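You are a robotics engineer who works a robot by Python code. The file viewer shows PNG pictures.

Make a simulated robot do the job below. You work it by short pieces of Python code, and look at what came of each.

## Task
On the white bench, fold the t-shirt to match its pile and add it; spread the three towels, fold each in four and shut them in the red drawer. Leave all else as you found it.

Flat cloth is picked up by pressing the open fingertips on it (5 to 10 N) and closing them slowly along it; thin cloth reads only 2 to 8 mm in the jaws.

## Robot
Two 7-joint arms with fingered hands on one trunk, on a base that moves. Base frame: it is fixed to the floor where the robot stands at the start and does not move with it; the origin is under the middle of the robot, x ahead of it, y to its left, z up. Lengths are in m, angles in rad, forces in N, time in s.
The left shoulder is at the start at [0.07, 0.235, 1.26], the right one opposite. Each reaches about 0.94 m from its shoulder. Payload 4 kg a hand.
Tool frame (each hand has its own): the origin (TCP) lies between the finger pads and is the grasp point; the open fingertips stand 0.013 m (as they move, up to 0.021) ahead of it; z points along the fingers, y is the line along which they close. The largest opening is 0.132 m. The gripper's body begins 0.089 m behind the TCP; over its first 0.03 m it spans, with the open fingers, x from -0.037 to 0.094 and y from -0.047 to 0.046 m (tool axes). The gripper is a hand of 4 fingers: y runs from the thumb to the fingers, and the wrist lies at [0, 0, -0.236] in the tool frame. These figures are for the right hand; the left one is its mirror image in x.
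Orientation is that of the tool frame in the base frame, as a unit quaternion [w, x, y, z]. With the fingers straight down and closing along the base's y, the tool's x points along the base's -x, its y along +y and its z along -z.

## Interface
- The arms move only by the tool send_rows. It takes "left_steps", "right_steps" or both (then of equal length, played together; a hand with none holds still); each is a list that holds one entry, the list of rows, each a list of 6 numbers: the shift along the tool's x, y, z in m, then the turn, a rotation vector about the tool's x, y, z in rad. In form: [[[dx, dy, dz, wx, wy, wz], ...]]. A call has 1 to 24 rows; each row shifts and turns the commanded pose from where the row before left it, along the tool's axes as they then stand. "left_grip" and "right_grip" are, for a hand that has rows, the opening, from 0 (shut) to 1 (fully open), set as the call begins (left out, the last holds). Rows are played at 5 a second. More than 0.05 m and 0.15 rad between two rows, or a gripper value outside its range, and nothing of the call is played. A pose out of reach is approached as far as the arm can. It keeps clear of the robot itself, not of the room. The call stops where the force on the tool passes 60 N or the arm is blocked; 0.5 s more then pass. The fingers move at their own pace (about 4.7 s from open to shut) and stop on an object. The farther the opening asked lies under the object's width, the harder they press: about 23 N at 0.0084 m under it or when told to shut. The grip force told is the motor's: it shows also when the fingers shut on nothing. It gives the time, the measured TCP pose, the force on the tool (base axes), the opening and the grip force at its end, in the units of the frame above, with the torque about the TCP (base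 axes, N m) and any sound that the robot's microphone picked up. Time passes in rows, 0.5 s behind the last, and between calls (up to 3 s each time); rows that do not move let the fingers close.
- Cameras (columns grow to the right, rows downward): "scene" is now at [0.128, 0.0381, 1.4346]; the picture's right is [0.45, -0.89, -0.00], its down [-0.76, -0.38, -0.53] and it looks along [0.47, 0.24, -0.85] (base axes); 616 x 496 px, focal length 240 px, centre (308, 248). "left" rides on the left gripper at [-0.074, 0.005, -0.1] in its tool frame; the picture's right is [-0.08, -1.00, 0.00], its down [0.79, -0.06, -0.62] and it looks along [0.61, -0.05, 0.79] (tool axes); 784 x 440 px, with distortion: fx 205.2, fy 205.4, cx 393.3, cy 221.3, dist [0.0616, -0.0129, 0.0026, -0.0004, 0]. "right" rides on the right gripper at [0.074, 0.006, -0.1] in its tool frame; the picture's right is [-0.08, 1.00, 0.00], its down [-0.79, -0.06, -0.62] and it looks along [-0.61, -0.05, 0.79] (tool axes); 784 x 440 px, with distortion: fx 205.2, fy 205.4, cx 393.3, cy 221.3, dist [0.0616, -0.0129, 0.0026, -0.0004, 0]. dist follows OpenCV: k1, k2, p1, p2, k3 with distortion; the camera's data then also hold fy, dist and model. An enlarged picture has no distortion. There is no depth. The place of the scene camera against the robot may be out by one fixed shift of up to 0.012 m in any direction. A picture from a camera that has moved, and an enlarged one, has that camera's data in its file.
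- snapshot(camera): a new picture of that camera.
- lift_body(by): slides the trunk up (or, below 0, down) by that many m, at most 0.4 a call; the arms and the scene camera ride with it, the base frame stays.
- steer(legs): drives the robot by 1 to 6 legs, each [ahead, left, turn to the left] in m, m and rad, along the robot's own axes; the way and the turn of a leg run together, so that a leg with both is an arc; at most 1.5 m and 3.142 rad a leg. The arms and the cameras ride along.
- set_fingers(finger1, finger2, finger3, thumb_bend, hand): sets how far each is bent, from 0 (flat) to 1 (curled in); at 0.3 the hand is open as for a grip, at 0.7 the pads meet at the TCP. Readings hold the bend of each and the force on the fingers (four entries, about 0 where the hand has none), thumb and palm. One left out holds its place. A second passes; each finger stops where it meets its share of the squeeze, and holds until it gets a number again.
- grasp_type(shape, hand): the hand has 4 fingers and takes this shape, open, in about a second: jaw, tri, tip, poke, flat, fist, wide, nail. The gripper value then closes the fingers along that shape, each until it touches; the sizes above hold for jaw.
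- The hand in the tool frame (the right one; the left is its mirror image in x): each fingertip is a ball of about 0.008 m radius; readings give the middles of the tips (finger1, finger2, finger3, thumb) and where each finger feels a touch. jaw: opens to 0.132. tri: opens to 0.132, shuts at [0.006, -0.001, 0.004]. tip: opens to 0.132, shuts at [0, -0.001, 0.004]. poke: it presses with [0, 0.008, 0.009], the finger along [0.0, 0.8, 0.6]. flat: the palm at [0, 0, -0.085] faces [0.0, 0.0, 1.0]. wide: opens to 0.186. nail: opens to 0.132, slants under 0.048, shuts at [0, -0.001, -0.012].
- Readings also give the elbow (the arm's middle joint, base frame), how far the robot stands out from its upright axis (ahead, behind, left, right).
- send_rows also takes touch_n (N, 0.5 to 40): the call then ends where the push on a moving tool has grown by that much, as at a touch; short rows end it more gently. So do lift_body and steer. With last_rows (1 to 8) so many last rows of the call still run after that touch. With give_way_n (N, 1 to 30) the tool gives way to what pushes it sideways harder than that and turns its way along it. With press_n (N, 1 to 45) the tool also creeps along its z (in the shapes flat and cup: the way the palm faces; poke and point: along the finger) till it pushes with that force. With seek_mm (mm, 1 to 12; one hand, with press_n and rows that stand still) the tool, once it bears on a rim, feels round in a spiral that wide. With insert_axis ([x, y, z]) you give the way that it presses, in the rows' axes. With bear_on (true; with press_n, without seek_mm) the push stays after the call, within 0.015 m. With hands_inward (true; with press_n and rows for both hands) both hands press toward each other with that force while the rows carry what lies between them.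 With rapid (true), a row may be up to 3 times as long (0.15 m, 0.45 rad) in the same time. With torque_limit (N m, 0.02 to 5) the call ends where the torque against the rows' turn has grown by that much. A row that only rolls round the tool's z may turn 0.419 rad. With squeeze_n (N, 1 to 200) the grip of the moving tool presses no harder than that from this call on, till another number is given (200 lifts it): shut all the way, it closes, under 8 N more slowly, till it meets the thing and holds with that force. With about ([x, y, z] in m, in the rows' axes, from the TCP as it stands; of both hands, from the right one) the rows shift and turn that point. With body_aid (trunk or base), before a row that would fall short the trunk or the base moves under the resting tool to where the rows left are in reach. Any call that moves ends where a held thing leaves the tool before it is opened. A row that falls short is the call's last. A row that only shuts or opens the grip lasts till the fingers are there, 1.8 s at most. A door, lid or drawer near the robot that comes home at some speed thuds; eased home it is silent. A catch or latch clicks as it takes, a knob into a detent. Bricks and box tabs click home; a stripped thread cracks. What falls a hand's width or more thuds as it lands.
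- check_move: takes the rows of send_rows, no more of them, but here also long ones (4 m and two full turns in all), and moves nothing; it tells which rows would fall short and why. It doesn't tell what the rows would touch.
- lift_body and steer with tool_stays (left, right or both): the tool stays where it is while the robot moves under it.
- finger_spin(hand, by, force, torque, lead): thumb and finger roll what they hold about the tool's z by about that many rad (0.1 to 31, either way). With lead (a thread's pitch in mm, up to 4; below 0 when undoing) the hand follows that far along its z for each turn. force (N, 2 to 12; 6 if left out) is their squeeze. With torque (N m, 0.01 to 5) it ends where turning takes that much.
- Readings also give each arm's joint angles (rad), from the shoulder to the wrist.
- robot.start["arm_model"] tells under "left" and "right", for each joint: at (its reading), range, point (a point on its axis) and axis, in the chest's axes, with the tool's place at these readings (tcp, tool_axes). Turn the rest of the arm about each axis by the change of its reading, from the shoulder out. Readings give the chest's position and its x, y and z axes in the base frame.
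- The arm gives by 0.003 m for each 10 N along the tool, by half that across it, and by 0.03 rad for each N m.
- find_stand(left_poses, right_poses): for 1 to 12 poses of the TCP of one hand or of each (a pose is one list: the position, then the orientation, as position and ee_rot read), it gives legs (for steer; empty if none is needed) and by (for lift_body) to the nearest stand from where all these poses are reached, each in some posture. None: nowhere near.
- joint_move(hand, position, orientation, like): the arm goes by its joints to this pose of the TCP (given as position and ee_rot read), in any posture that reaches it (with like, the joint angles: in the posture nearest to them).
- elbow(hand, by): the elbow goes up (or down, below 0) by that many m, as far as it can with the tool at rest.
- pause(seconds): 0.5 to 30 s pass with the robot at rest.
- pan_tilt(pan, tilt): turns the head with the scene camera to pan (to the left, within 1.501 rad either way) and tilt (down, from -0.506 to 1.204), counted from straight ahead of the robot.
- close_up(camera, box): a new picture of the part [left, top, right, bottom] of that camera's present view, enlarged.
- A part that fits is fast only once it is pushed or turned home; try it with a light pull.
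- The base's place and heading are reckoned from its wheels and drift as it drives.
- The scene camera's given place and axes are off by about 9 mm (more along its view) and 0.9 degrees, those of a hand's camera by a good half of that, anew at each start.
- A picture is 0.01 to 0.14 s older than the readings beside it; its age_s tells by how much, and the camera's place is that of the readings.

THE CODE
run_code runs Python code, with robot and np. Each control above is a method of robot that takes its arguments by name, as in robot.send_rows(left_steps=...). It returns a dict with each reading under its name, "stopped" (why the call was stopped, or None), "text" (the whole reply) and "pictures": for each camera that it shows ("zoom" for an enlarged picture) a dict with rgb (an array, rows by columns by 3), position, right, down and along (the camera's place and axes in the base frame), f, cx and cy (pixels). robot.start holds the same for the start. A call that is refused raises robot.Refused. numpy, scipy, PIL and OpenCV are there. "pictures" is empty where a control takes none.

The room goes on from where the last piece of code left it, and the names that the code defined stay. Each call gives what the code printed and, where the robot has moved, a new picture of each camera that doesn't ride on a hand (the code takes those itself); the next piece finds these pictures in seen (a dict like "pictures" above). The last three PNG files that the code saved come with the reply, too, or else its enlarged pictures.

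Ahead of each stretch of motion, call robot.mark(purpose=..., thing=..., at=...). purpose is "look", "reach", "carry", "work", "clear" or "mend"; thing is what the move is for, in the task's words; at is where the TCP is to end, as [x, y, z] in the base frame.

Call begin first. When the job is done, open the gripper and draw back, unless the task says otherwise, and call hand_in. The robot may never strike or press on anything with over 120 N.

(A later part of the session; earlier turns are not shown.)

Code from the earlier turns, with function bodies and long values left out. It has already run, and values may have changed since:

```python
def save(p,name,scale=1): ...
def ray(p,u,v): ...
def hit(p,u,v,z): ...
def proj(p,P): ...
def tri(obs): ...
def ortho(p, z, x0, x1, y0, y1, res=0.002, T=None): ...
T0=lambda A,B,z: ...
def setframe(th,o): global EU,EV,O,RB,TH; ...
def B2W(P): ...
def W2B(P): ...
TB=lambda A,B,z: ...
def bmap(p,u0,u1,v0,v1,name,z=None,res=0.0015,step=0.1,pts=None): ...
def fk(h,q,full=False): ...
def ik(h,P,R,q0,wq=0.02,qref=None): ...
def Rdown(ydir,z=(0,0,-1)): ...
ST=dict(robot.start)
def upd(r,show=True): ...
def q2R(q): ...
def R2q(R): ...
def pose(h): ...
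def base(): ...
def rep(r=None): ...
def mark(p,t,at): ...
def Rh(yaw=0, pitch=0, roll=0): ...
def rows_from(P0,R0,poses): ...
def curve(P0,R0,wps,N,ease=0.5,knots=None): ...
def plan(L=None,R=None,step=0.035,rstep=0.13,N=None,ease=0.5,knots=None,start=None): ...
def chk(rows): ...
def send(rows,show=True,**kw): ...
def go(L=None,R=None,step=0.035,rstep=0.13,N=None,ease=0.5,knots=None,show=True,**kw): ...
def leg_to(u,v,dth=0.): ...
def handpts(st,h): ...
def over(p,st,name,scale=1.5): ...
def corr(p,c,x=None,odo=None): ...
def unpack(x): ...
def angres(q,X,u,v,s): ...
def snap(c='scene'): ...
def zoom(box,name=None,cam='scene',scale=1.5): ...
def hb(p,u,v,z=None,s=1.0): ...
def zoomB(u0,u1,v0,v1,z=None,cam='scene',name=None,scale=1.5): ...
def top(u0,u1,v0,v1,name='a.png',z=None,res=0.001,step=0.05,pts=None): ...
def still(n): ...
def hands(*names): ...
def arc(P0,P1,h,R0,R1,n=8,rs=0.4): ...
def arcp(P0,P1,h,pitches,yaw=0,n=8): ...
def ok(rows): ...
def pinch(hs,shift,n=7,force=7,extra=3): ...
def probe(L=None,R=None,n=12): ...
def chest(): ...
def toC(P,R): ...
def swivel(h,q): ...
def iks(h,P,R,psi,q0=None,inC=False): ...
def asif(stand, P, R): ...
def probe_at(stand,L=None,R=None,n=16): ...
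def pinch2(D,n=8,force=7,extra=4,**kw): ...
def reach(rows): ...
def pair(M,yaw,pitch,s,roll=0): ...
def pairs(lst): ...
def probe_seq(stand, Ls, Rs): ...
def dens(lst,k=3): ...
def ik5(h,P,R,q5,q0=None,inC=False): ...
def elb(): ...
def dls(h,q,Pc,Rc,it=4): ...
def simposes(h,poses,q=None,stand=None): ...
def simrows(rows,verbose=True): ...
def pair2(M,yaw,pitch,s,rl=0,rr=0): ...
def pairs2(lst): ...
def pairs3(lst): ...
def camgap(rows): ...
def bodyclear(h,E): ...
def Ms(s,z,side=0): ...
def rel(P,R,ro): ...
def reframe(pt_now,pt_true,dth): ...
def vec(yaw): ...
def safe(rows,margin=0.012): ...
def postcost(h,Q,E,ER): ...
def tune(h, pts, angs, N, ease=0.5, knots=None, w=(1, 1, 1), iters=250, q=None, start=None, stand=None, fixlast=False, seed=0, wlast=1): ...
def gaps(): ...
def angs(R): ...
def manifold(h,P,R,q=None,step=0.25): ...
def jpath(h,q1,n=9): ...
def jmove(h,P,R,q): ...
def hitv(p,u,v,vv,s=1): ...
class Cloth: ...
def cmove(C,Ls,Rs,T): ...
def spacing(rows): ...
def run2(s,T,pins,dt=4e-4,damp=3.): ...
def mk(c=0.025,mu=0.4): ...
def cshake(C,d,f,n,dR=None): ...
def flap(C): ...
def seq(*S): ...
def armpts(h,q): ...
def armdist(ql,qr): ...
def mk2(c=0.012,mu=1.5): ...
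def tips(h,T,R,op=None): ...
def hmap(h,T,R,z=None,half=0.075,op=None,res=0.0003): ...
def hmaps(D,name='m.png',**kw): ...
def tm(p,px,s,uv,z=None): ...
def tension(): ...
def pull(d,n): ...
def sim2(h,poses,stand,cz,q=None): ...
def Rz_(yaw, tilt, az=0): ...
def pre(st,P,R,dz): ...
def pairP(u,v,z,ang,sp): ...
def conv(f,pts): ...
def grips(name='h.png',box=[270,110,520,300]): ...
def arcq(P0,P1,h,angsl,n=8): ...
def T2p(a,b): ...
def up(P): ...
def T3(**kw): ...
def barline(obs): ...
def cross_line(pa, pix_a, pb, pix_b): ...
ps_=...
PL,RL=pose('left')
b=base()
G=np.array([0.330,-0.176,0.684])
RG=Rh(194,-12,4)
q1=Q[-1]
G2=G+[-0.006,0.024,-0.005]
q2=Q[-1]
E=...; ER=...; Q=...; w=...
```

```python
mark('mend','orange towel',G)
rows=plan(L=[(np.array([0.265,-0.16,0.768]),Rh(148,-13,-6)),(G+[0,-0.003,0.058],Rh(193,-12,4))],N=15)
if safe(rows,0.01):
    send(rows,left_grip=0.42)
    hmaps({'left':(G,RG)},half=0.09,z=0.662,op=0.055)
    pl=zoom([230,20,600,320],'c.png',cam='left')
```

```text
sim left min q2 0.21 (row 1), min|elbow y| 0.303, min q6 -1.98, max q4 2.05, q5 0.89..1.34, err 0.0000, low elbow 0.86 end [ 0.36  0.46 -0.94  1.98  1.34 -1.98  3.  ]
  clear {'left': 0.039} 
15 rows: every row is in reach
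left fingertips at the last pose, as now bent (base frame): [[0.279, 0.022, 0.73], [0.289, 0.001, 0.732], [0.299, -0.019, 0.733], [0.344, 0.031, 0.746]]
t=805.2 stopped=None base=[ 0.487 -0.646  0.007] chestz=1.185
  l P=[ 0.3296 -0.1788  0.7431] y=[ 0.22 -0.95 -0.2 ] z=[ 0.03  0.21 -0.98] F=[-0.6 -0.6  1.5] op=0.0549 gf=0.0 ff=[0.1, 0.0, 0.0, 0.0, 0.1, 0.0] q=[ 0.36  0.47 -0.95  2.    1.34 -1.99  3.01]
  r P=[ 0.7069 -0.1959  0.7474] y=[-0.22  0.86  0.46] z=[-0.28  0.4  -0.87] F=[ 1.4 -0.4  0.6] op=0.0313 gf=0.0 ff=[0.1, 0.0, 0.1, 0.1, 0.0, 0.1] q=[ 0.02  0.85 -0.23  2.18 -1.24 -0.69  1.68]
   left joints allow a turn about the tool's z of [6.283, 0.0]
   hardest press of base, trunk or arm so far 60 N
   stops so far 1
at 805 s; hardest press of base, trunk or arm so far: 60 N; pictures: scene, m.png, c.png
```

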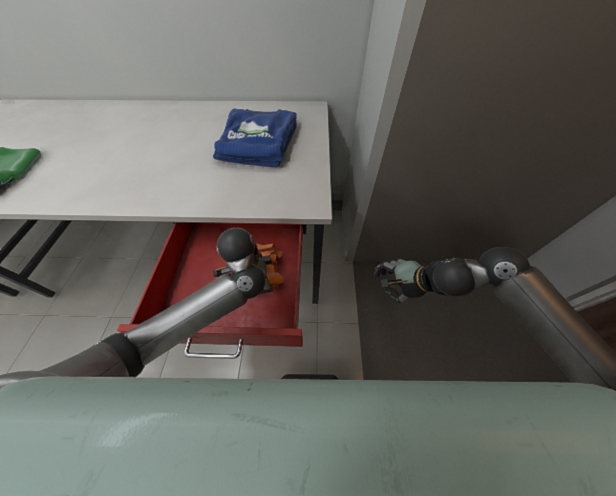

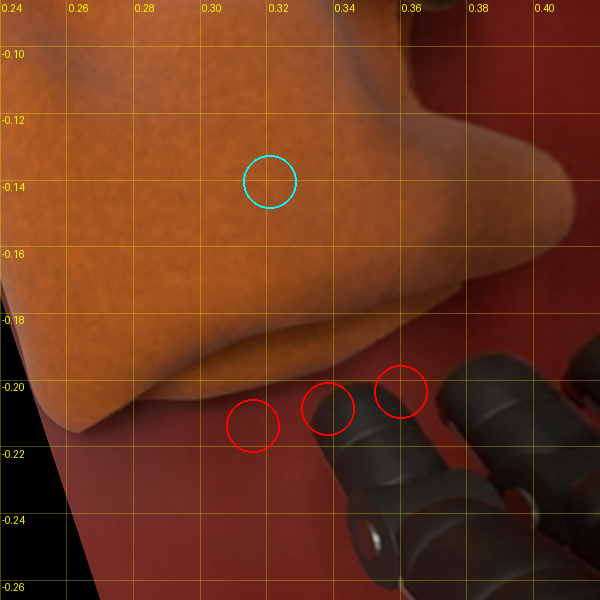

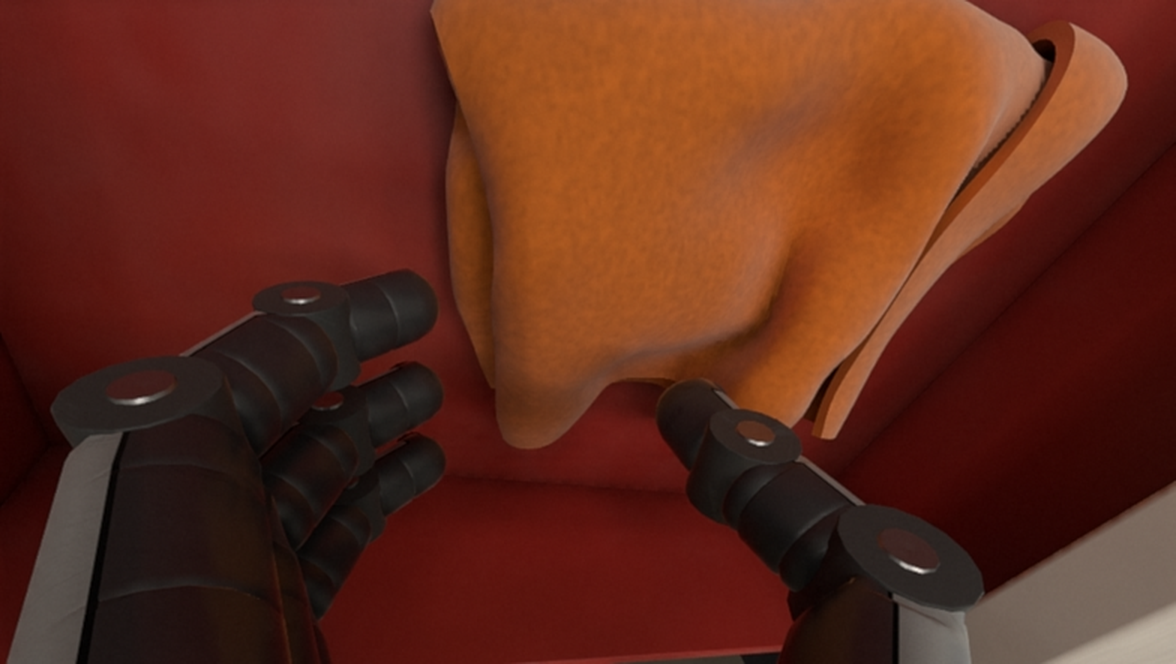

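```python
G=np.array([0.330,-0.175,0.685]); RG=Rh(195,-12,3)
rows=plan(L=[(G,RG)],N=5)
if safe(rows,0.015):
    send(rows,show=False); print(pose('left')[0].round(4),ST['left_force'],ST['left_finger forces'])
    r=send({'left':still(6)},press_n=6.5,show=False); print(pose('left')[0].round(4),ST['left_force'],ST['left_finger forces'])
    if ST['left_force'][2]<4.5:
        r=send({'left':still(4)},press_n=6.5,show=False); print(pose('left')[0].round(4),ST['left_force'],ST['left_finger forces'])
    if ST['left_force'][2]>=4.5:
        r=pinch2({'left':-vec(195)*0.022},n=7,force=6,extra=6)
    pl=zoom([230,20,600,320],'c.png',cam='left'); ps_=zoomB(0.15,0.47,-0.27,0.06,z=0.67,name='a.png')
```

```text
sim left min q2 0.32 (row 5), min|elbow y| 0.321, min q6 -1.96, max q4 1.96, q5 1.36..1.45, err 0.0000, low elbow 0.87 end [ 0.26  0.32 -0.85  1.81  1.45 -1.82  2.8 ]
  clear {'left': 0.039} 
5 rows: every row is in reach
left fingertips at the last pose, as now bent (base frame): [[0.279, 0.019, 0.672], [0.29, -0.001, 0.673], [0.3, -0.021, 0.674], [0.351, 0.034, 0.689]]
[ 0.33   -0.1752  0.6849] [-0.1, -0.3, 2.3] [0.1, 0.0, 0.1, 0.0, 0.0, 0.0]
[ 0.3305 -0.1741  0.6814] [-0.3, 0.2, 3.8] [0.1, 0.1, 0.0, 0.0, 0.0, 0.1]
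[ 0.3305 -0.174   0.6809] [-1.2, 0.0, 6.9] [3.1, 0.1, 0.0, 0.1, 0.0, 0.0]
t=812.6 stopped=None base=[ 0.487 -0.646  0.007] chestz=1.185
  l P=[ 0.3249 -0.1531  0.6819] y=[ 0.25 -0.94 -0.21] z=[-0.    0.22 -0.98] F=[0.8 0.1 5. ] op=0.0094 gf=23.1 ff=[0.0, 0.0, 0.0, 0.0, 0.1, 0.1] q=[ 0.19  0.22 -0.65  1.79  1.2  -1.74  2.86]
  r P=[ 0.7068 -0.1957  0.7476] y=[-0.22  0.86  0.46] z=[-0.28  0.4  -0.87] F=[ 1.4 -0.4  0.4] op=0.0313 gf=0.1 ff=[0.0, 0.1, 0.1, 0.0, 0.0, 0.1] q=[ 0.03  0.85 -0.24  2.18 -1.25 -0.69  1.69]
   left_mean force [-1.05, -0.82, 6.18]
   right_mean force [-0.05, -1.43, 0.56]
   left joints allow a turn about the tool's z of [5.76, -0.175]
   hardest press of base, trunk or arm so far 60 N
   stops so far 1
left gap f2-thumb 0.0276 [ 0.0063  0.0053  0.002  -0.0222]
at 813 s; hardest press of base, trunk or arm so far: 60 N; pictures: scene, c.png, a.png
```

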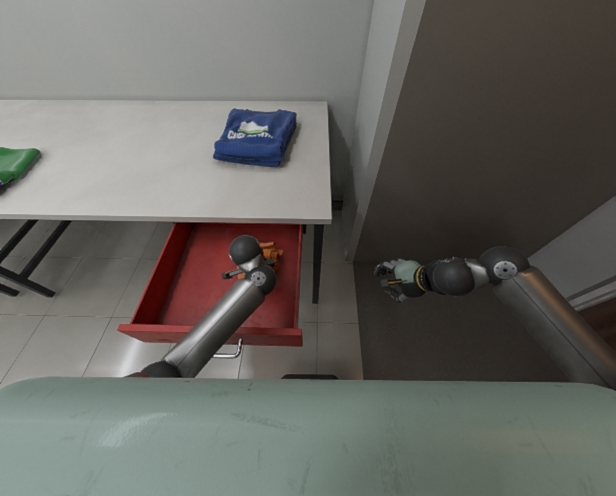

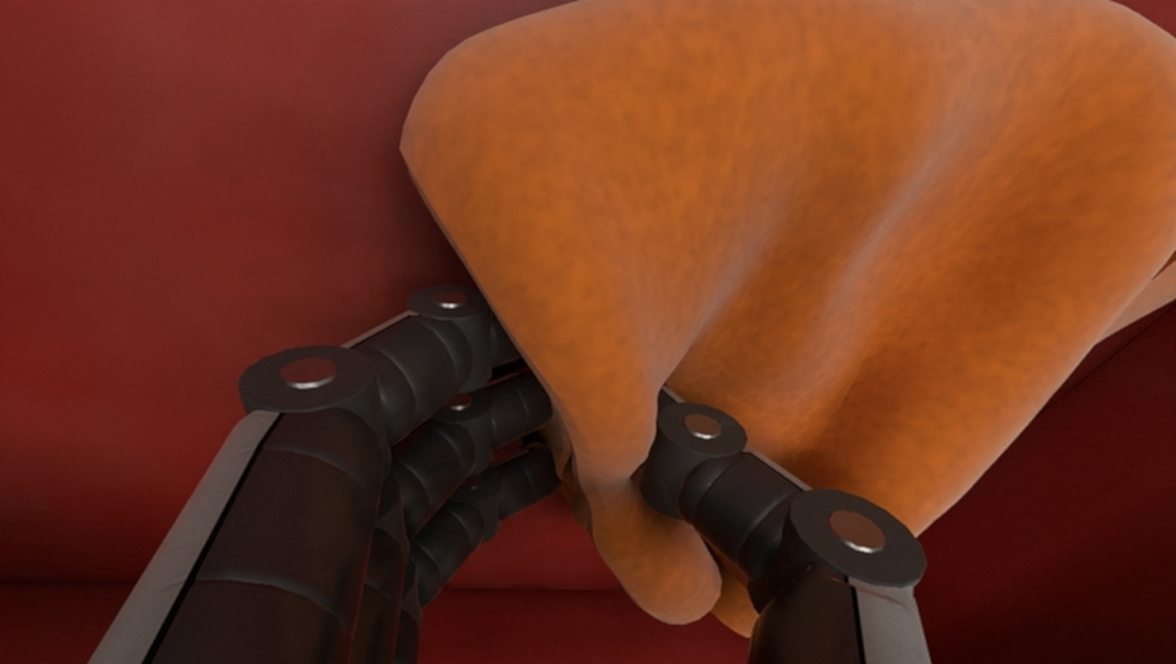

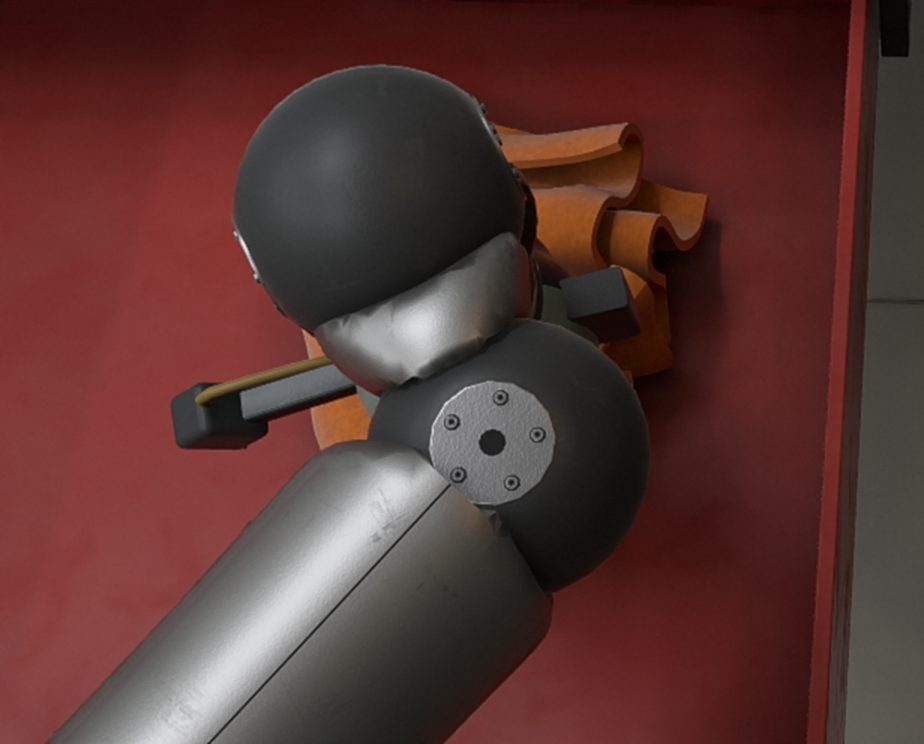

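```python
P,R=pose('left')
mark('mend','orange towel',P+[0,0,0.22])
rows=plan(L=[(P+[0.003,-0.004,0.062],Rh(188,-13,3))],N=5)
if safe(rows,0.01):
    send(rows,show=False); gaps()
    upd(robot.lift_body(by=0.16)); gaps()
    ps_=zoomB(0.18,0.47,-0.30,0.0,z=0.78,name='a.png'); pr=zoom([250,0,560,140],'b.png',cam='right'); pl=zoom([230,20,600,320],'c.png',cam='left')
```

```text
sim left min q2 0.23 (row 1), min|elbow y| 0.296, min q6 -1.91, max q4 1.95, q5 1.13..1.19, err 0.0000, low elbow 0.86 end [ 0.28  0.35 -0.74  1.95  1.13 -1.91  2.93]
  clear {'left': 0.039} 
5 rows: every row is in reach
left fingertips at the last pose, as now bent (base frame): [[0.323, 0.043, 0.736], [0.331, 0.021, 0.736], [0.345, 0.002, 0.742], [0.356, 0.032, 0.744]]
left gap 0.0260 [ 0.0047  0.0042  0.0003 -0.0215]
right gap 0.0491 [ 0.0234  0.0238  0.0228 -0.0253]
t=816.9 stopped=None base=[ 0.487 -0.646  0.007] chestz=1.345
  l P=[ 0.3277 -0.1566  0.9021] y=[ 0.13 -0.97 -0.22] z=[ 0.02  0.23 -0.97] F=[-0.3 -0.2  0.6] op=0.0075 gf=23.5 ff=[0.0, 0.0, 0.0, 0.1, 0.0, 0.0] q=[ 0.28  0.36 -0.76  1.96  1.12 -1.92  2.96]
  r P=[ 0.7065 -0.1954  0.9069] y=[-0.22  0.86  0.46] z=[-0.28  0.4  -0.87] F=[ 1.3 -0.5  0.7] op=0.0313 gf=0.1 ff=[0.1, 0.0, 0.0, 0.0, 0.0, 0.0] q=[ 0.03  0.85 -0.24  2.18 -1.25 -0.69  1.69]
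   hardest press of base, trunk or arm so far 60 N
   stops so far 1
left gap 0.0260 [ 0.0047  0.0042  0.0003 -0.0215]
right gap 0.0491 [ 0.0234  0.0238  0.0228 -0.0253]
at 818 s; hardest press of base, trunk or arm so far: 60 N; pictures: scene, a.png, b.png, c.png
```

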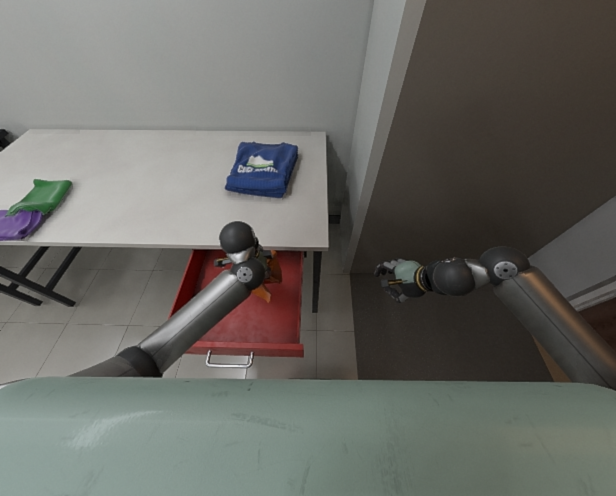

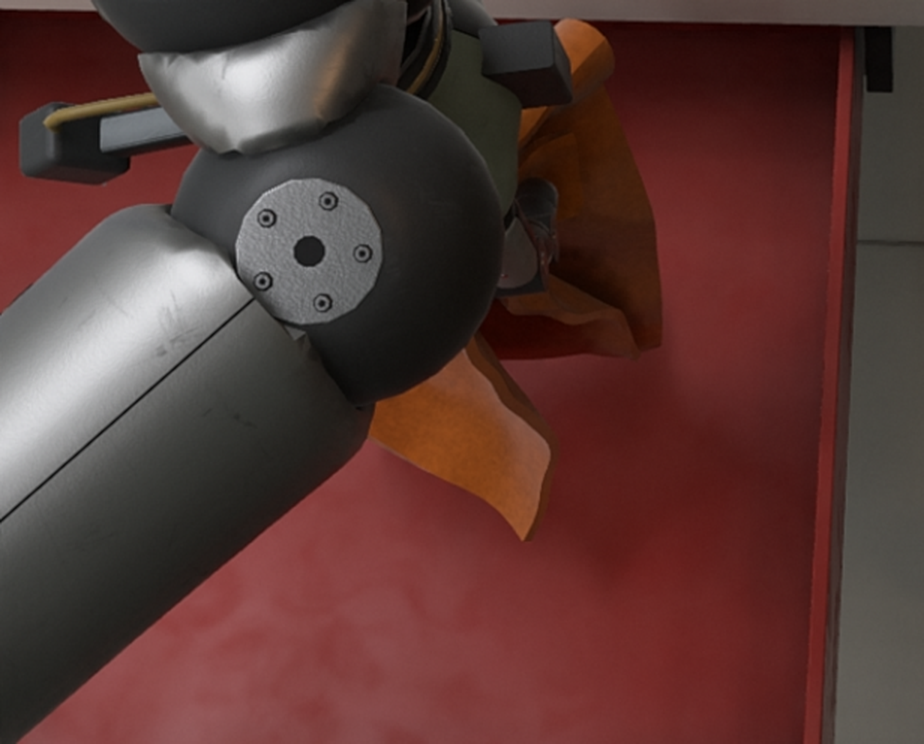

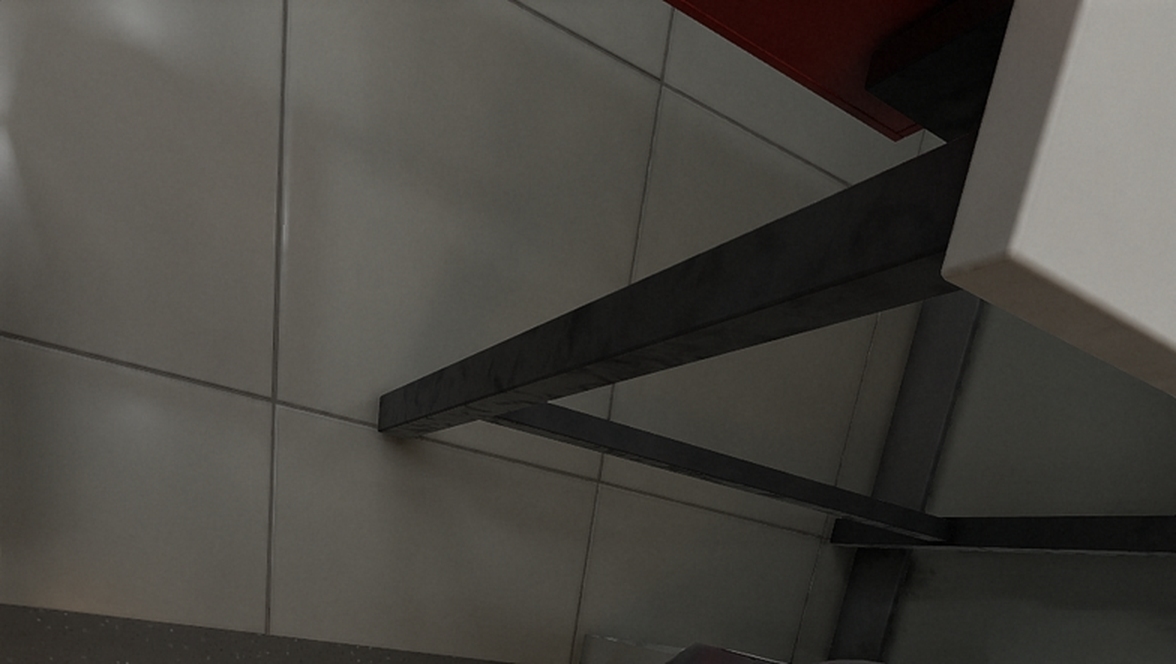

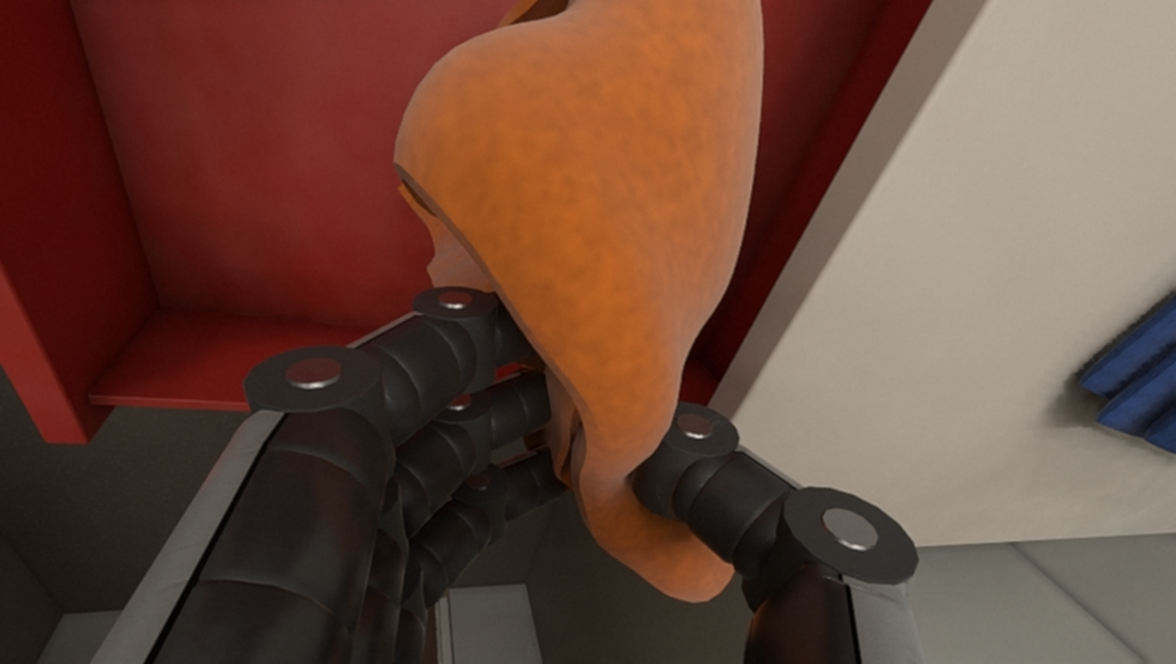

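```python
P,R=pose('left')
E=np.array([0.385,-0.135,0.905])
mark('mend','orange towel',E)
rows=plan(L=[(np.array([0.35,-0.15,0.912]),Rh(143,-10,-6)),(E,Rh(97,-2,-12))],N=16)
if safe(rows,0.01):
    send(rows); gaps()
    ps_=zoomB(0.22,0.49,-0.30,0.0,z=0.78,name='a.png'); pl=zoom([230,20,600,320],'c.png',cam='left')
```

```text
sim left min q2 0.16 (row 16), min|elbow y| 0.273, min q6 -1.93, max q4 1.95, q5 0.66..1.11, err 0.0000, low elbow 1.02 end [ 0.26  0.16 -0.64  1.86  0.66 -1.86  1.69]
  clear {'left': 0.039} 
16 rows: every row is in reach
left fingertips at the last pose, as now bent (base frame): [[0.391, -0.013, 0.906], [0.37, -0.022, 0.9], [0.35, -0.035, 0.899], [0.379, -0.046, 0.904]]
t=821.6 stopped=None base=[ 0.487 -0.646  0.007] chestz=1.345
  l P=[ 0.3855 -0.1359  0.9062] y=[-0.99 -0.12 -0.03] z=[ 0.01  0.21 -0.98] F=[-0.2 -0.3  0.5] op=0.0068 gf=23.4 ff=[0.1, 0.1, 0.0, 0.0, 0.0, 0.0] q=[ 0.26  0.17 -0.65  1.88  0.64 -1.86  1.72]
  r P=[ 0.7075 -0.1957  0.9078] y=[-0.22  0.86  0.46] z=[-0.28  0.4  -0.87] F=[ 1.  -0.4  0.8] op=0.0313 gf=0.1 ff=[0.0, 0.0, 0.1, 0.0, 0.0, 0.0] q=[ 0.03  0.85 -0.24  2.18 -1.25 -0.68  1.69]
   left joints allow a turn about the tool's z of [3.491, -1.571]
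   hardest press of base, trunk or arm so far 60 N
   stops so far 1
left gap 0.0252 [ 0.0047  0.006  -0.0016 -0.019 ]
right gap 0.0491 [ 0.0234  0.0238  0.0228 -0.0253]
at 822 s; hardest press of base, trunk or arm so far: 60 N; pictures: scene, a.png, c.png
```

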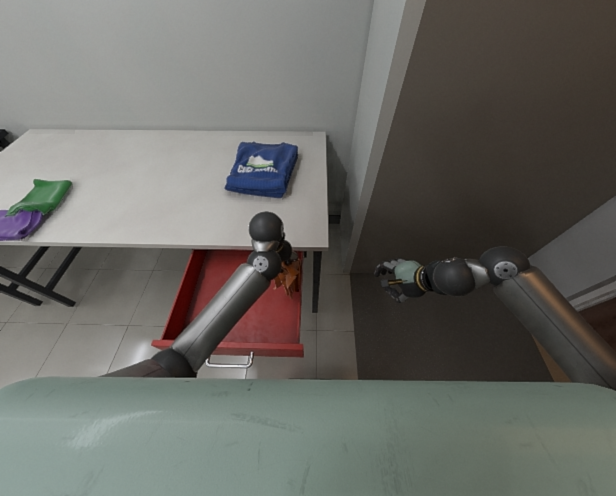

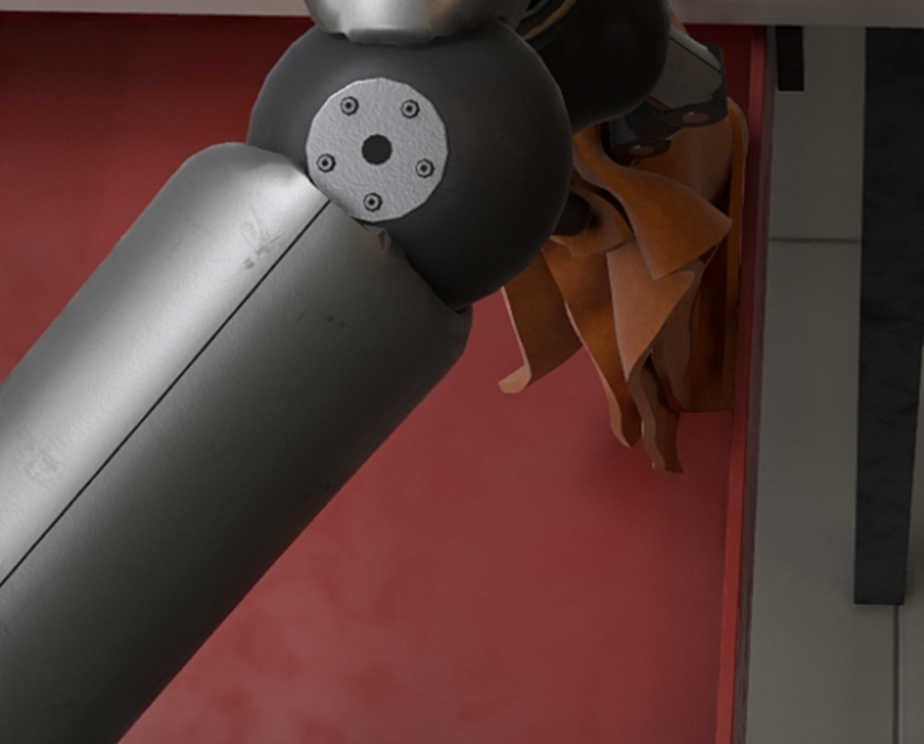

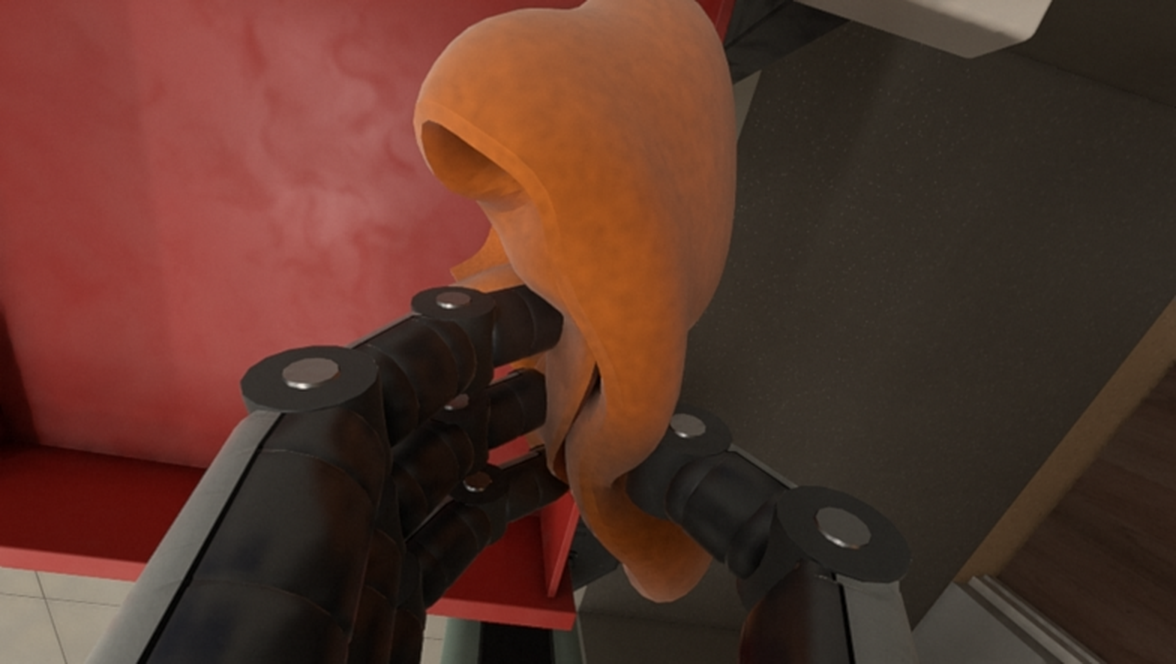

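```python
P,R=pose('left')
w1=[(np.array([0.362,-0.133,0.868]),Rh(96,-2,-12)),(np.array([0.315,-0.126,0.828]),Rh(95,-2,-12)),(np.array([0.255,-0.116,0.788]),Rh(94,-2,-11))]
w2=[(np.array([0.20,-0.105,0.738]),Rh(93,-2,-11)),(np.array([0.15,-0.098,0.695]),Rh(92,-3,-11))]
Q,E,ER=simposes('left',curve(P,R,w1+w2,20)); print(Q[-1].round(2),ER.max().round(4),bodyclear('left',E))
mark('mend','orange towel',w2[-1][0])
rows=plan(L=w1,N=11,ease=0.4)
if safe(rows,0.01):
    send(rows); gaps()
    ps_=zoomB(0.18,0.47,-0.27,0.03,z=0.70,name='a.png'); pl=zoom([300,0,760,330],'c.png',cam='left')
```

```text
[ 0.25 -0.1   0.42  1.21  0.21 -1.24  0.99] 0.0 0.02
  sim left min q2 -0.05 (row 11), min|elbow y| 0.216, min q6 -1.83, max q4 1.85, q5 0.50..0.64, err 0.0000, low elbow 1.00 end [ 0.1  -0.05 -0.05  1.61  0.5  -1.51  1.19]
  clear {'left': 0.028} 
11 rows: every row is in reach
left fingertips at the last pose, as now bent (base frame): [[0.377, 0.117, 0.787], [0.355, 0.11, 0.782], [0.336, 0.096, 0.781], [0.363, 0.086, 0.786]]
t=824.7 stopped=None base=[ 0.487 -0.646  0.007] chestz=1.345
  l P=[ 0.255  -0.1162  0.7882] y=[-1.   -0.07 -0.04] z=[ 0.02  0.2  -0.98] F=[-0.3 -0.   1.2] op=0.0068 gf=22.6 ff=[0.1, 0.0, 0.0, 0.0, 0.0, 0.1] q=[ 0.09 -0.05 -0.06  1.63  0.5  -1.51  1.19]
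  r P=[ 0.7073 -0.1956  0.9078] y=[-0.22  0.86  0.46] z=[-0.28  0.4  -0.87] F=[ 1.1 -0.4  0.8] op=0.0313 gf=0.0 ff=[0.0, 0.0, 0.0, 0.0, 0.0, 0.1] q=[ 0.03  0.85 -0.24  2.18 -1.25 -0.68  1.69]
   left joints allow a turn about the tool's z of [6.283, -1.396]
   hardest press of base, trunk or arm so far 60 N
   stops so far 1
left gap 0.0252 [ 0.0042  0.006  -0.0016 -0.019 ]
right gap 0.0491 [ 0.0234  0.0238  0.0228 -0.0253]
at 825 s; hardest press of base, trunk or arm so far: 60 N; pictures: scene, a.png, c.png
```

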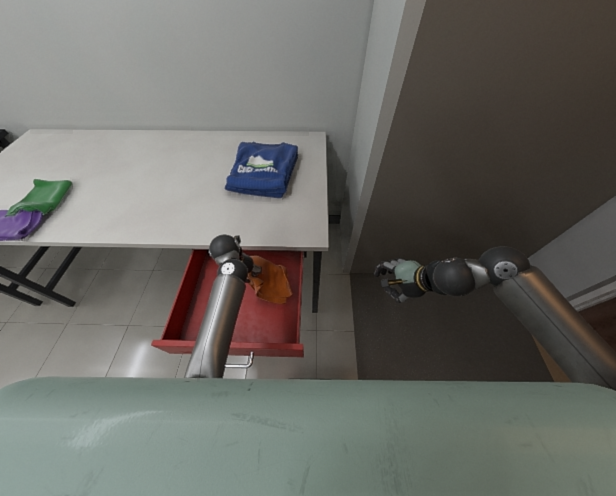

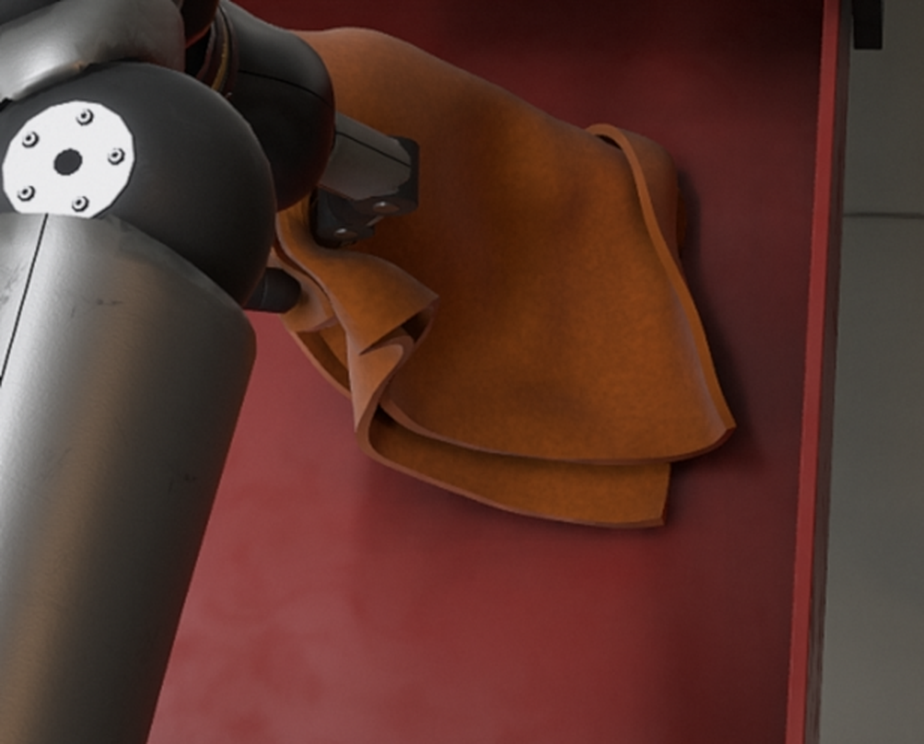

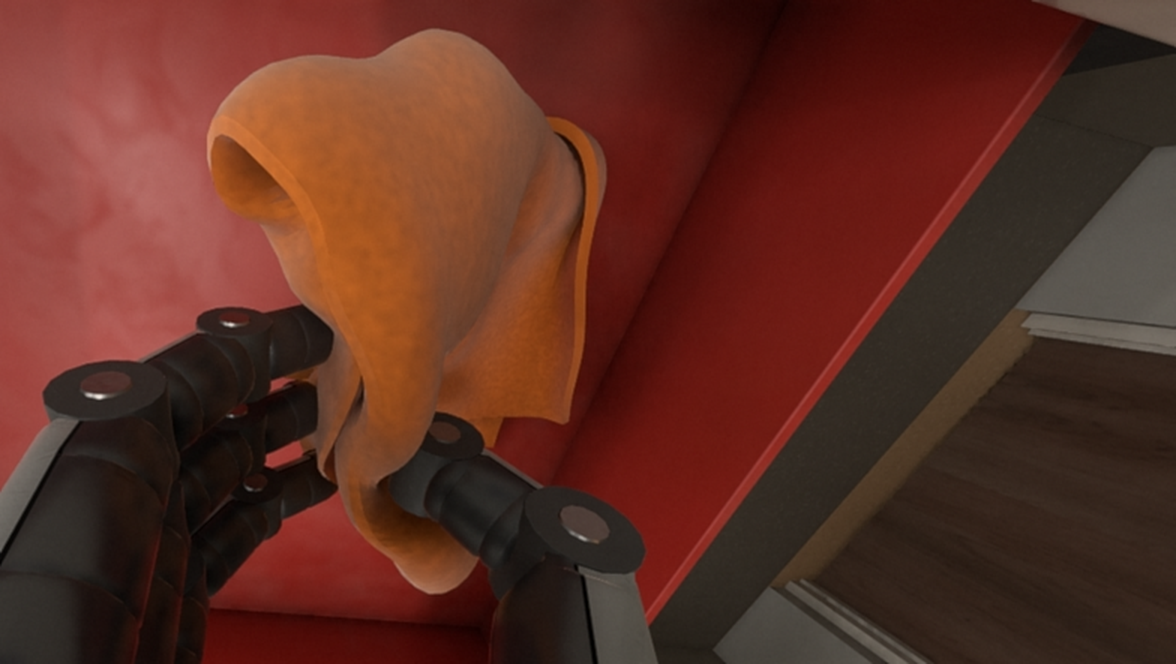

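```python
w2=[(np.array([0.205,-0.104,0.735]),Rh(92,-3,-11)),(np.array([0.163,-0.095,0.693]),Rh(89,-5,-11))]
rows=plan(L=w2,N=9,ease=0.6)
if safe(rows,0.008):
    send(rows); gaps()
    ps_=zoomB(0.10,0.47,-0.27,0.05,z=0.68,name='a.png'); pl=zoom([300,0,760,330],'c.png',cam='left')
```

```text
sim left min q2 -0.13 (row 6), min|elbow y| 0.198, min q6 -1.49, max q4 1.59, q5 0.17..0.48, err 0.0000, low elbow 1.00 end [ 0.27 -0.11  0.45  1.19  0.17 -1.25  0.96]
  clear {'left': 0.017} 
9 rows: every row is in reach
left fingertips at the last pose, as now bent (base frame): [[0.374, 0.208, 0.692], [0.352, 0.204, 0.687], [0.332, 0.191, 0.686], [0.358, 0.18, 0.692]]
t=827.2 stopped=None base=[ 0.487 -0.646  0.007] chestz=1.345
  l P=[ 0.1636 -0.0945  0.6931] y=[-1.    0.02 -0.09] z=[ 0.09  0.18 -0.98] F=[ 0.5 -0.9  2. ] op=0.0068 gf=23.0 ff=[0.0, 0.1, 0.1, 0.0, 0.0, 0.0] q=[ 0.26 -0.12  0.44  1.21  0.18 -1.26  0.95]
  r P=[ 0.7074 -0.1958  0.9079] y=[-0.22  0.86  0.46] z=[-0.28  0.4  -0.87] F=[ 1.  -0.4  0.9] op=0.0313 gf=0.1 ff=[0.0, 0.0, 0.0, 0.0, 0.0, 0.0] q=[ 0.03  0.85 -0.24  2.18 -1.25 -0.68  1.69]
   left joints allow a turn about the tool's z of [6.283, -0.698]
   hardest press of base, trunk or arm so far 60 N
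   stops so far 1
left gap 0.0237 [ 0.0042  0.0046 -0.0016 -0.019 ]
right gap 0.0491 [ 0.0234  0.0238  0.0228 -0.0253]
at 827 s; hardest press of base, trunk or arm so far: 60 N; pictures: scene, a.png, c.png
```

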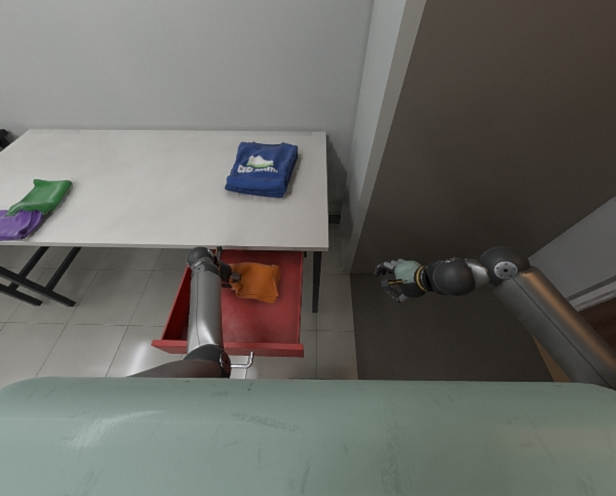

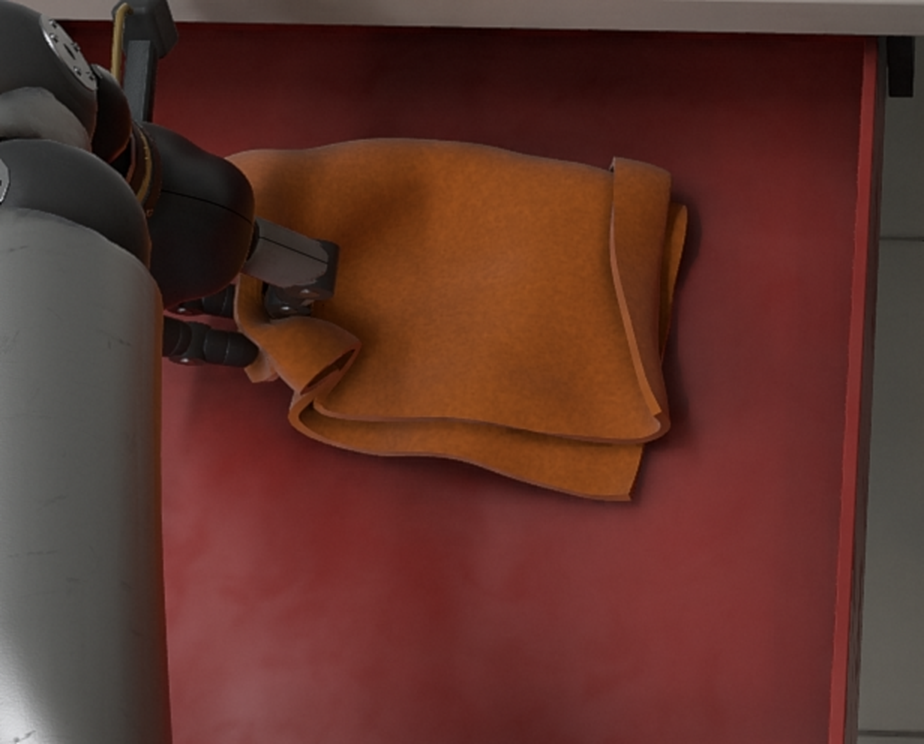

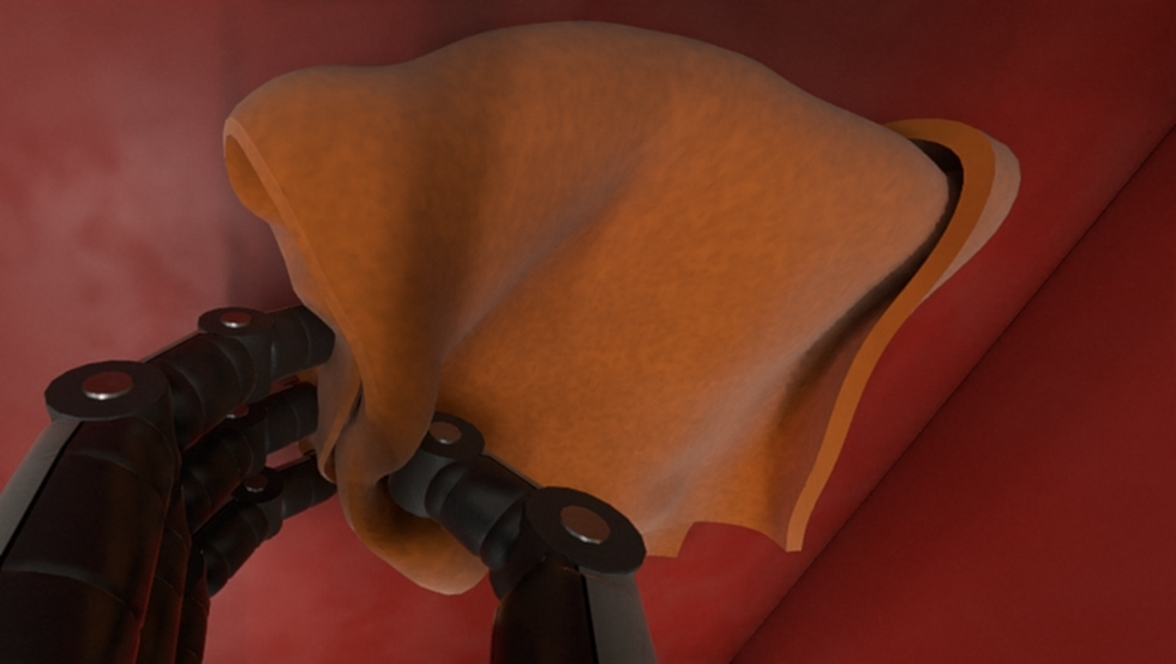

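```python
P,R=pose('left')
E=P+[-0.035,-0.02,0.07]
mark('clear','orange towel',E)
rows=plan(L=[(P+[-0.008,0,-0.003],R),(P+[-0.030,-0.002,0.002],Rh(89,-5,-11)),(P+[-0.046,-0.008,0.03],Rh(89,-4,-11)),(E,Rh(90,-2,-11))],N=12,ease=0.3,knots=[0,0.3,0.58,0.8,1])
if safe(rows,0.008):
    send(rows,left_grip=0.38)
    ps_=zoomB(0.08,0.45,-0.25,0.05,z=0.67,name='a.png'); pl=zoom([300,0,760,330],'c.png',cam='left')
    bmap(ps_,0.08,0.46,-0.25,0.06,'b.png',z=0.672,res=0.0005,step=0.05)
```

```text
sim left min q2 -0.11 (row 1), min|elbow y| 0.209, min q6 -1.46, max q4 1.48, q5 0.14..0.22, err 0.0000, low elbow 1.01 end [ 0.18 -0.07  0.38  1.48  0.22 -1.46  0.97]
  clear {'left': 0.024} 
12 rows: every row is in reach
left fingertips at the last pose, as now bent (base frame): [[0.346, 0.237, 0.762], [0.324, 0.232, 0.757], [0.303, 0.22, 0.756], [0.329, 0.208, 0.761]]
t=830.1 stopped=None base=[ 0.487 -0.646  0.007] chestz=1.345
  l P=[ 0.1286 -0.1153  0.7632] y=[-1.    0.   -0.03] z=[ 0.03  0.19 -0.98] F=[-0.1 -0.8  2. ] op=0.0510 gf=0.1 ff=[0.0, 0.1, 0.0, 0.0, 0.1, 0.0] q=[ 0.17 -0.07  0.37  1.5   0.24 -1.46  0.96]
  r P=[ 0.7073 -0.1958  0.908 ] y=[-0.22  0.86  0.46] z=[-0.28  0.4  -0.87] F=[ 1.  -0.4  0.9] op=0.0313 gf=0.0 ff=[0.1, 0.0, 0.1, 0.1, 0.1, 0.0] q=[ 0.03  0.85 -0.24  2.18 -1.25 -0.68  1.69]
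   left joints allow a turn about the tool's z of [6.283, -1.745]
   hardest press of base, trunk or arm so far 60 N
   stops so far 1
at 830 s; hardest press of base, trunk or arm so far: 60 N; pictures: scene, a.png, c.png, b.png
```

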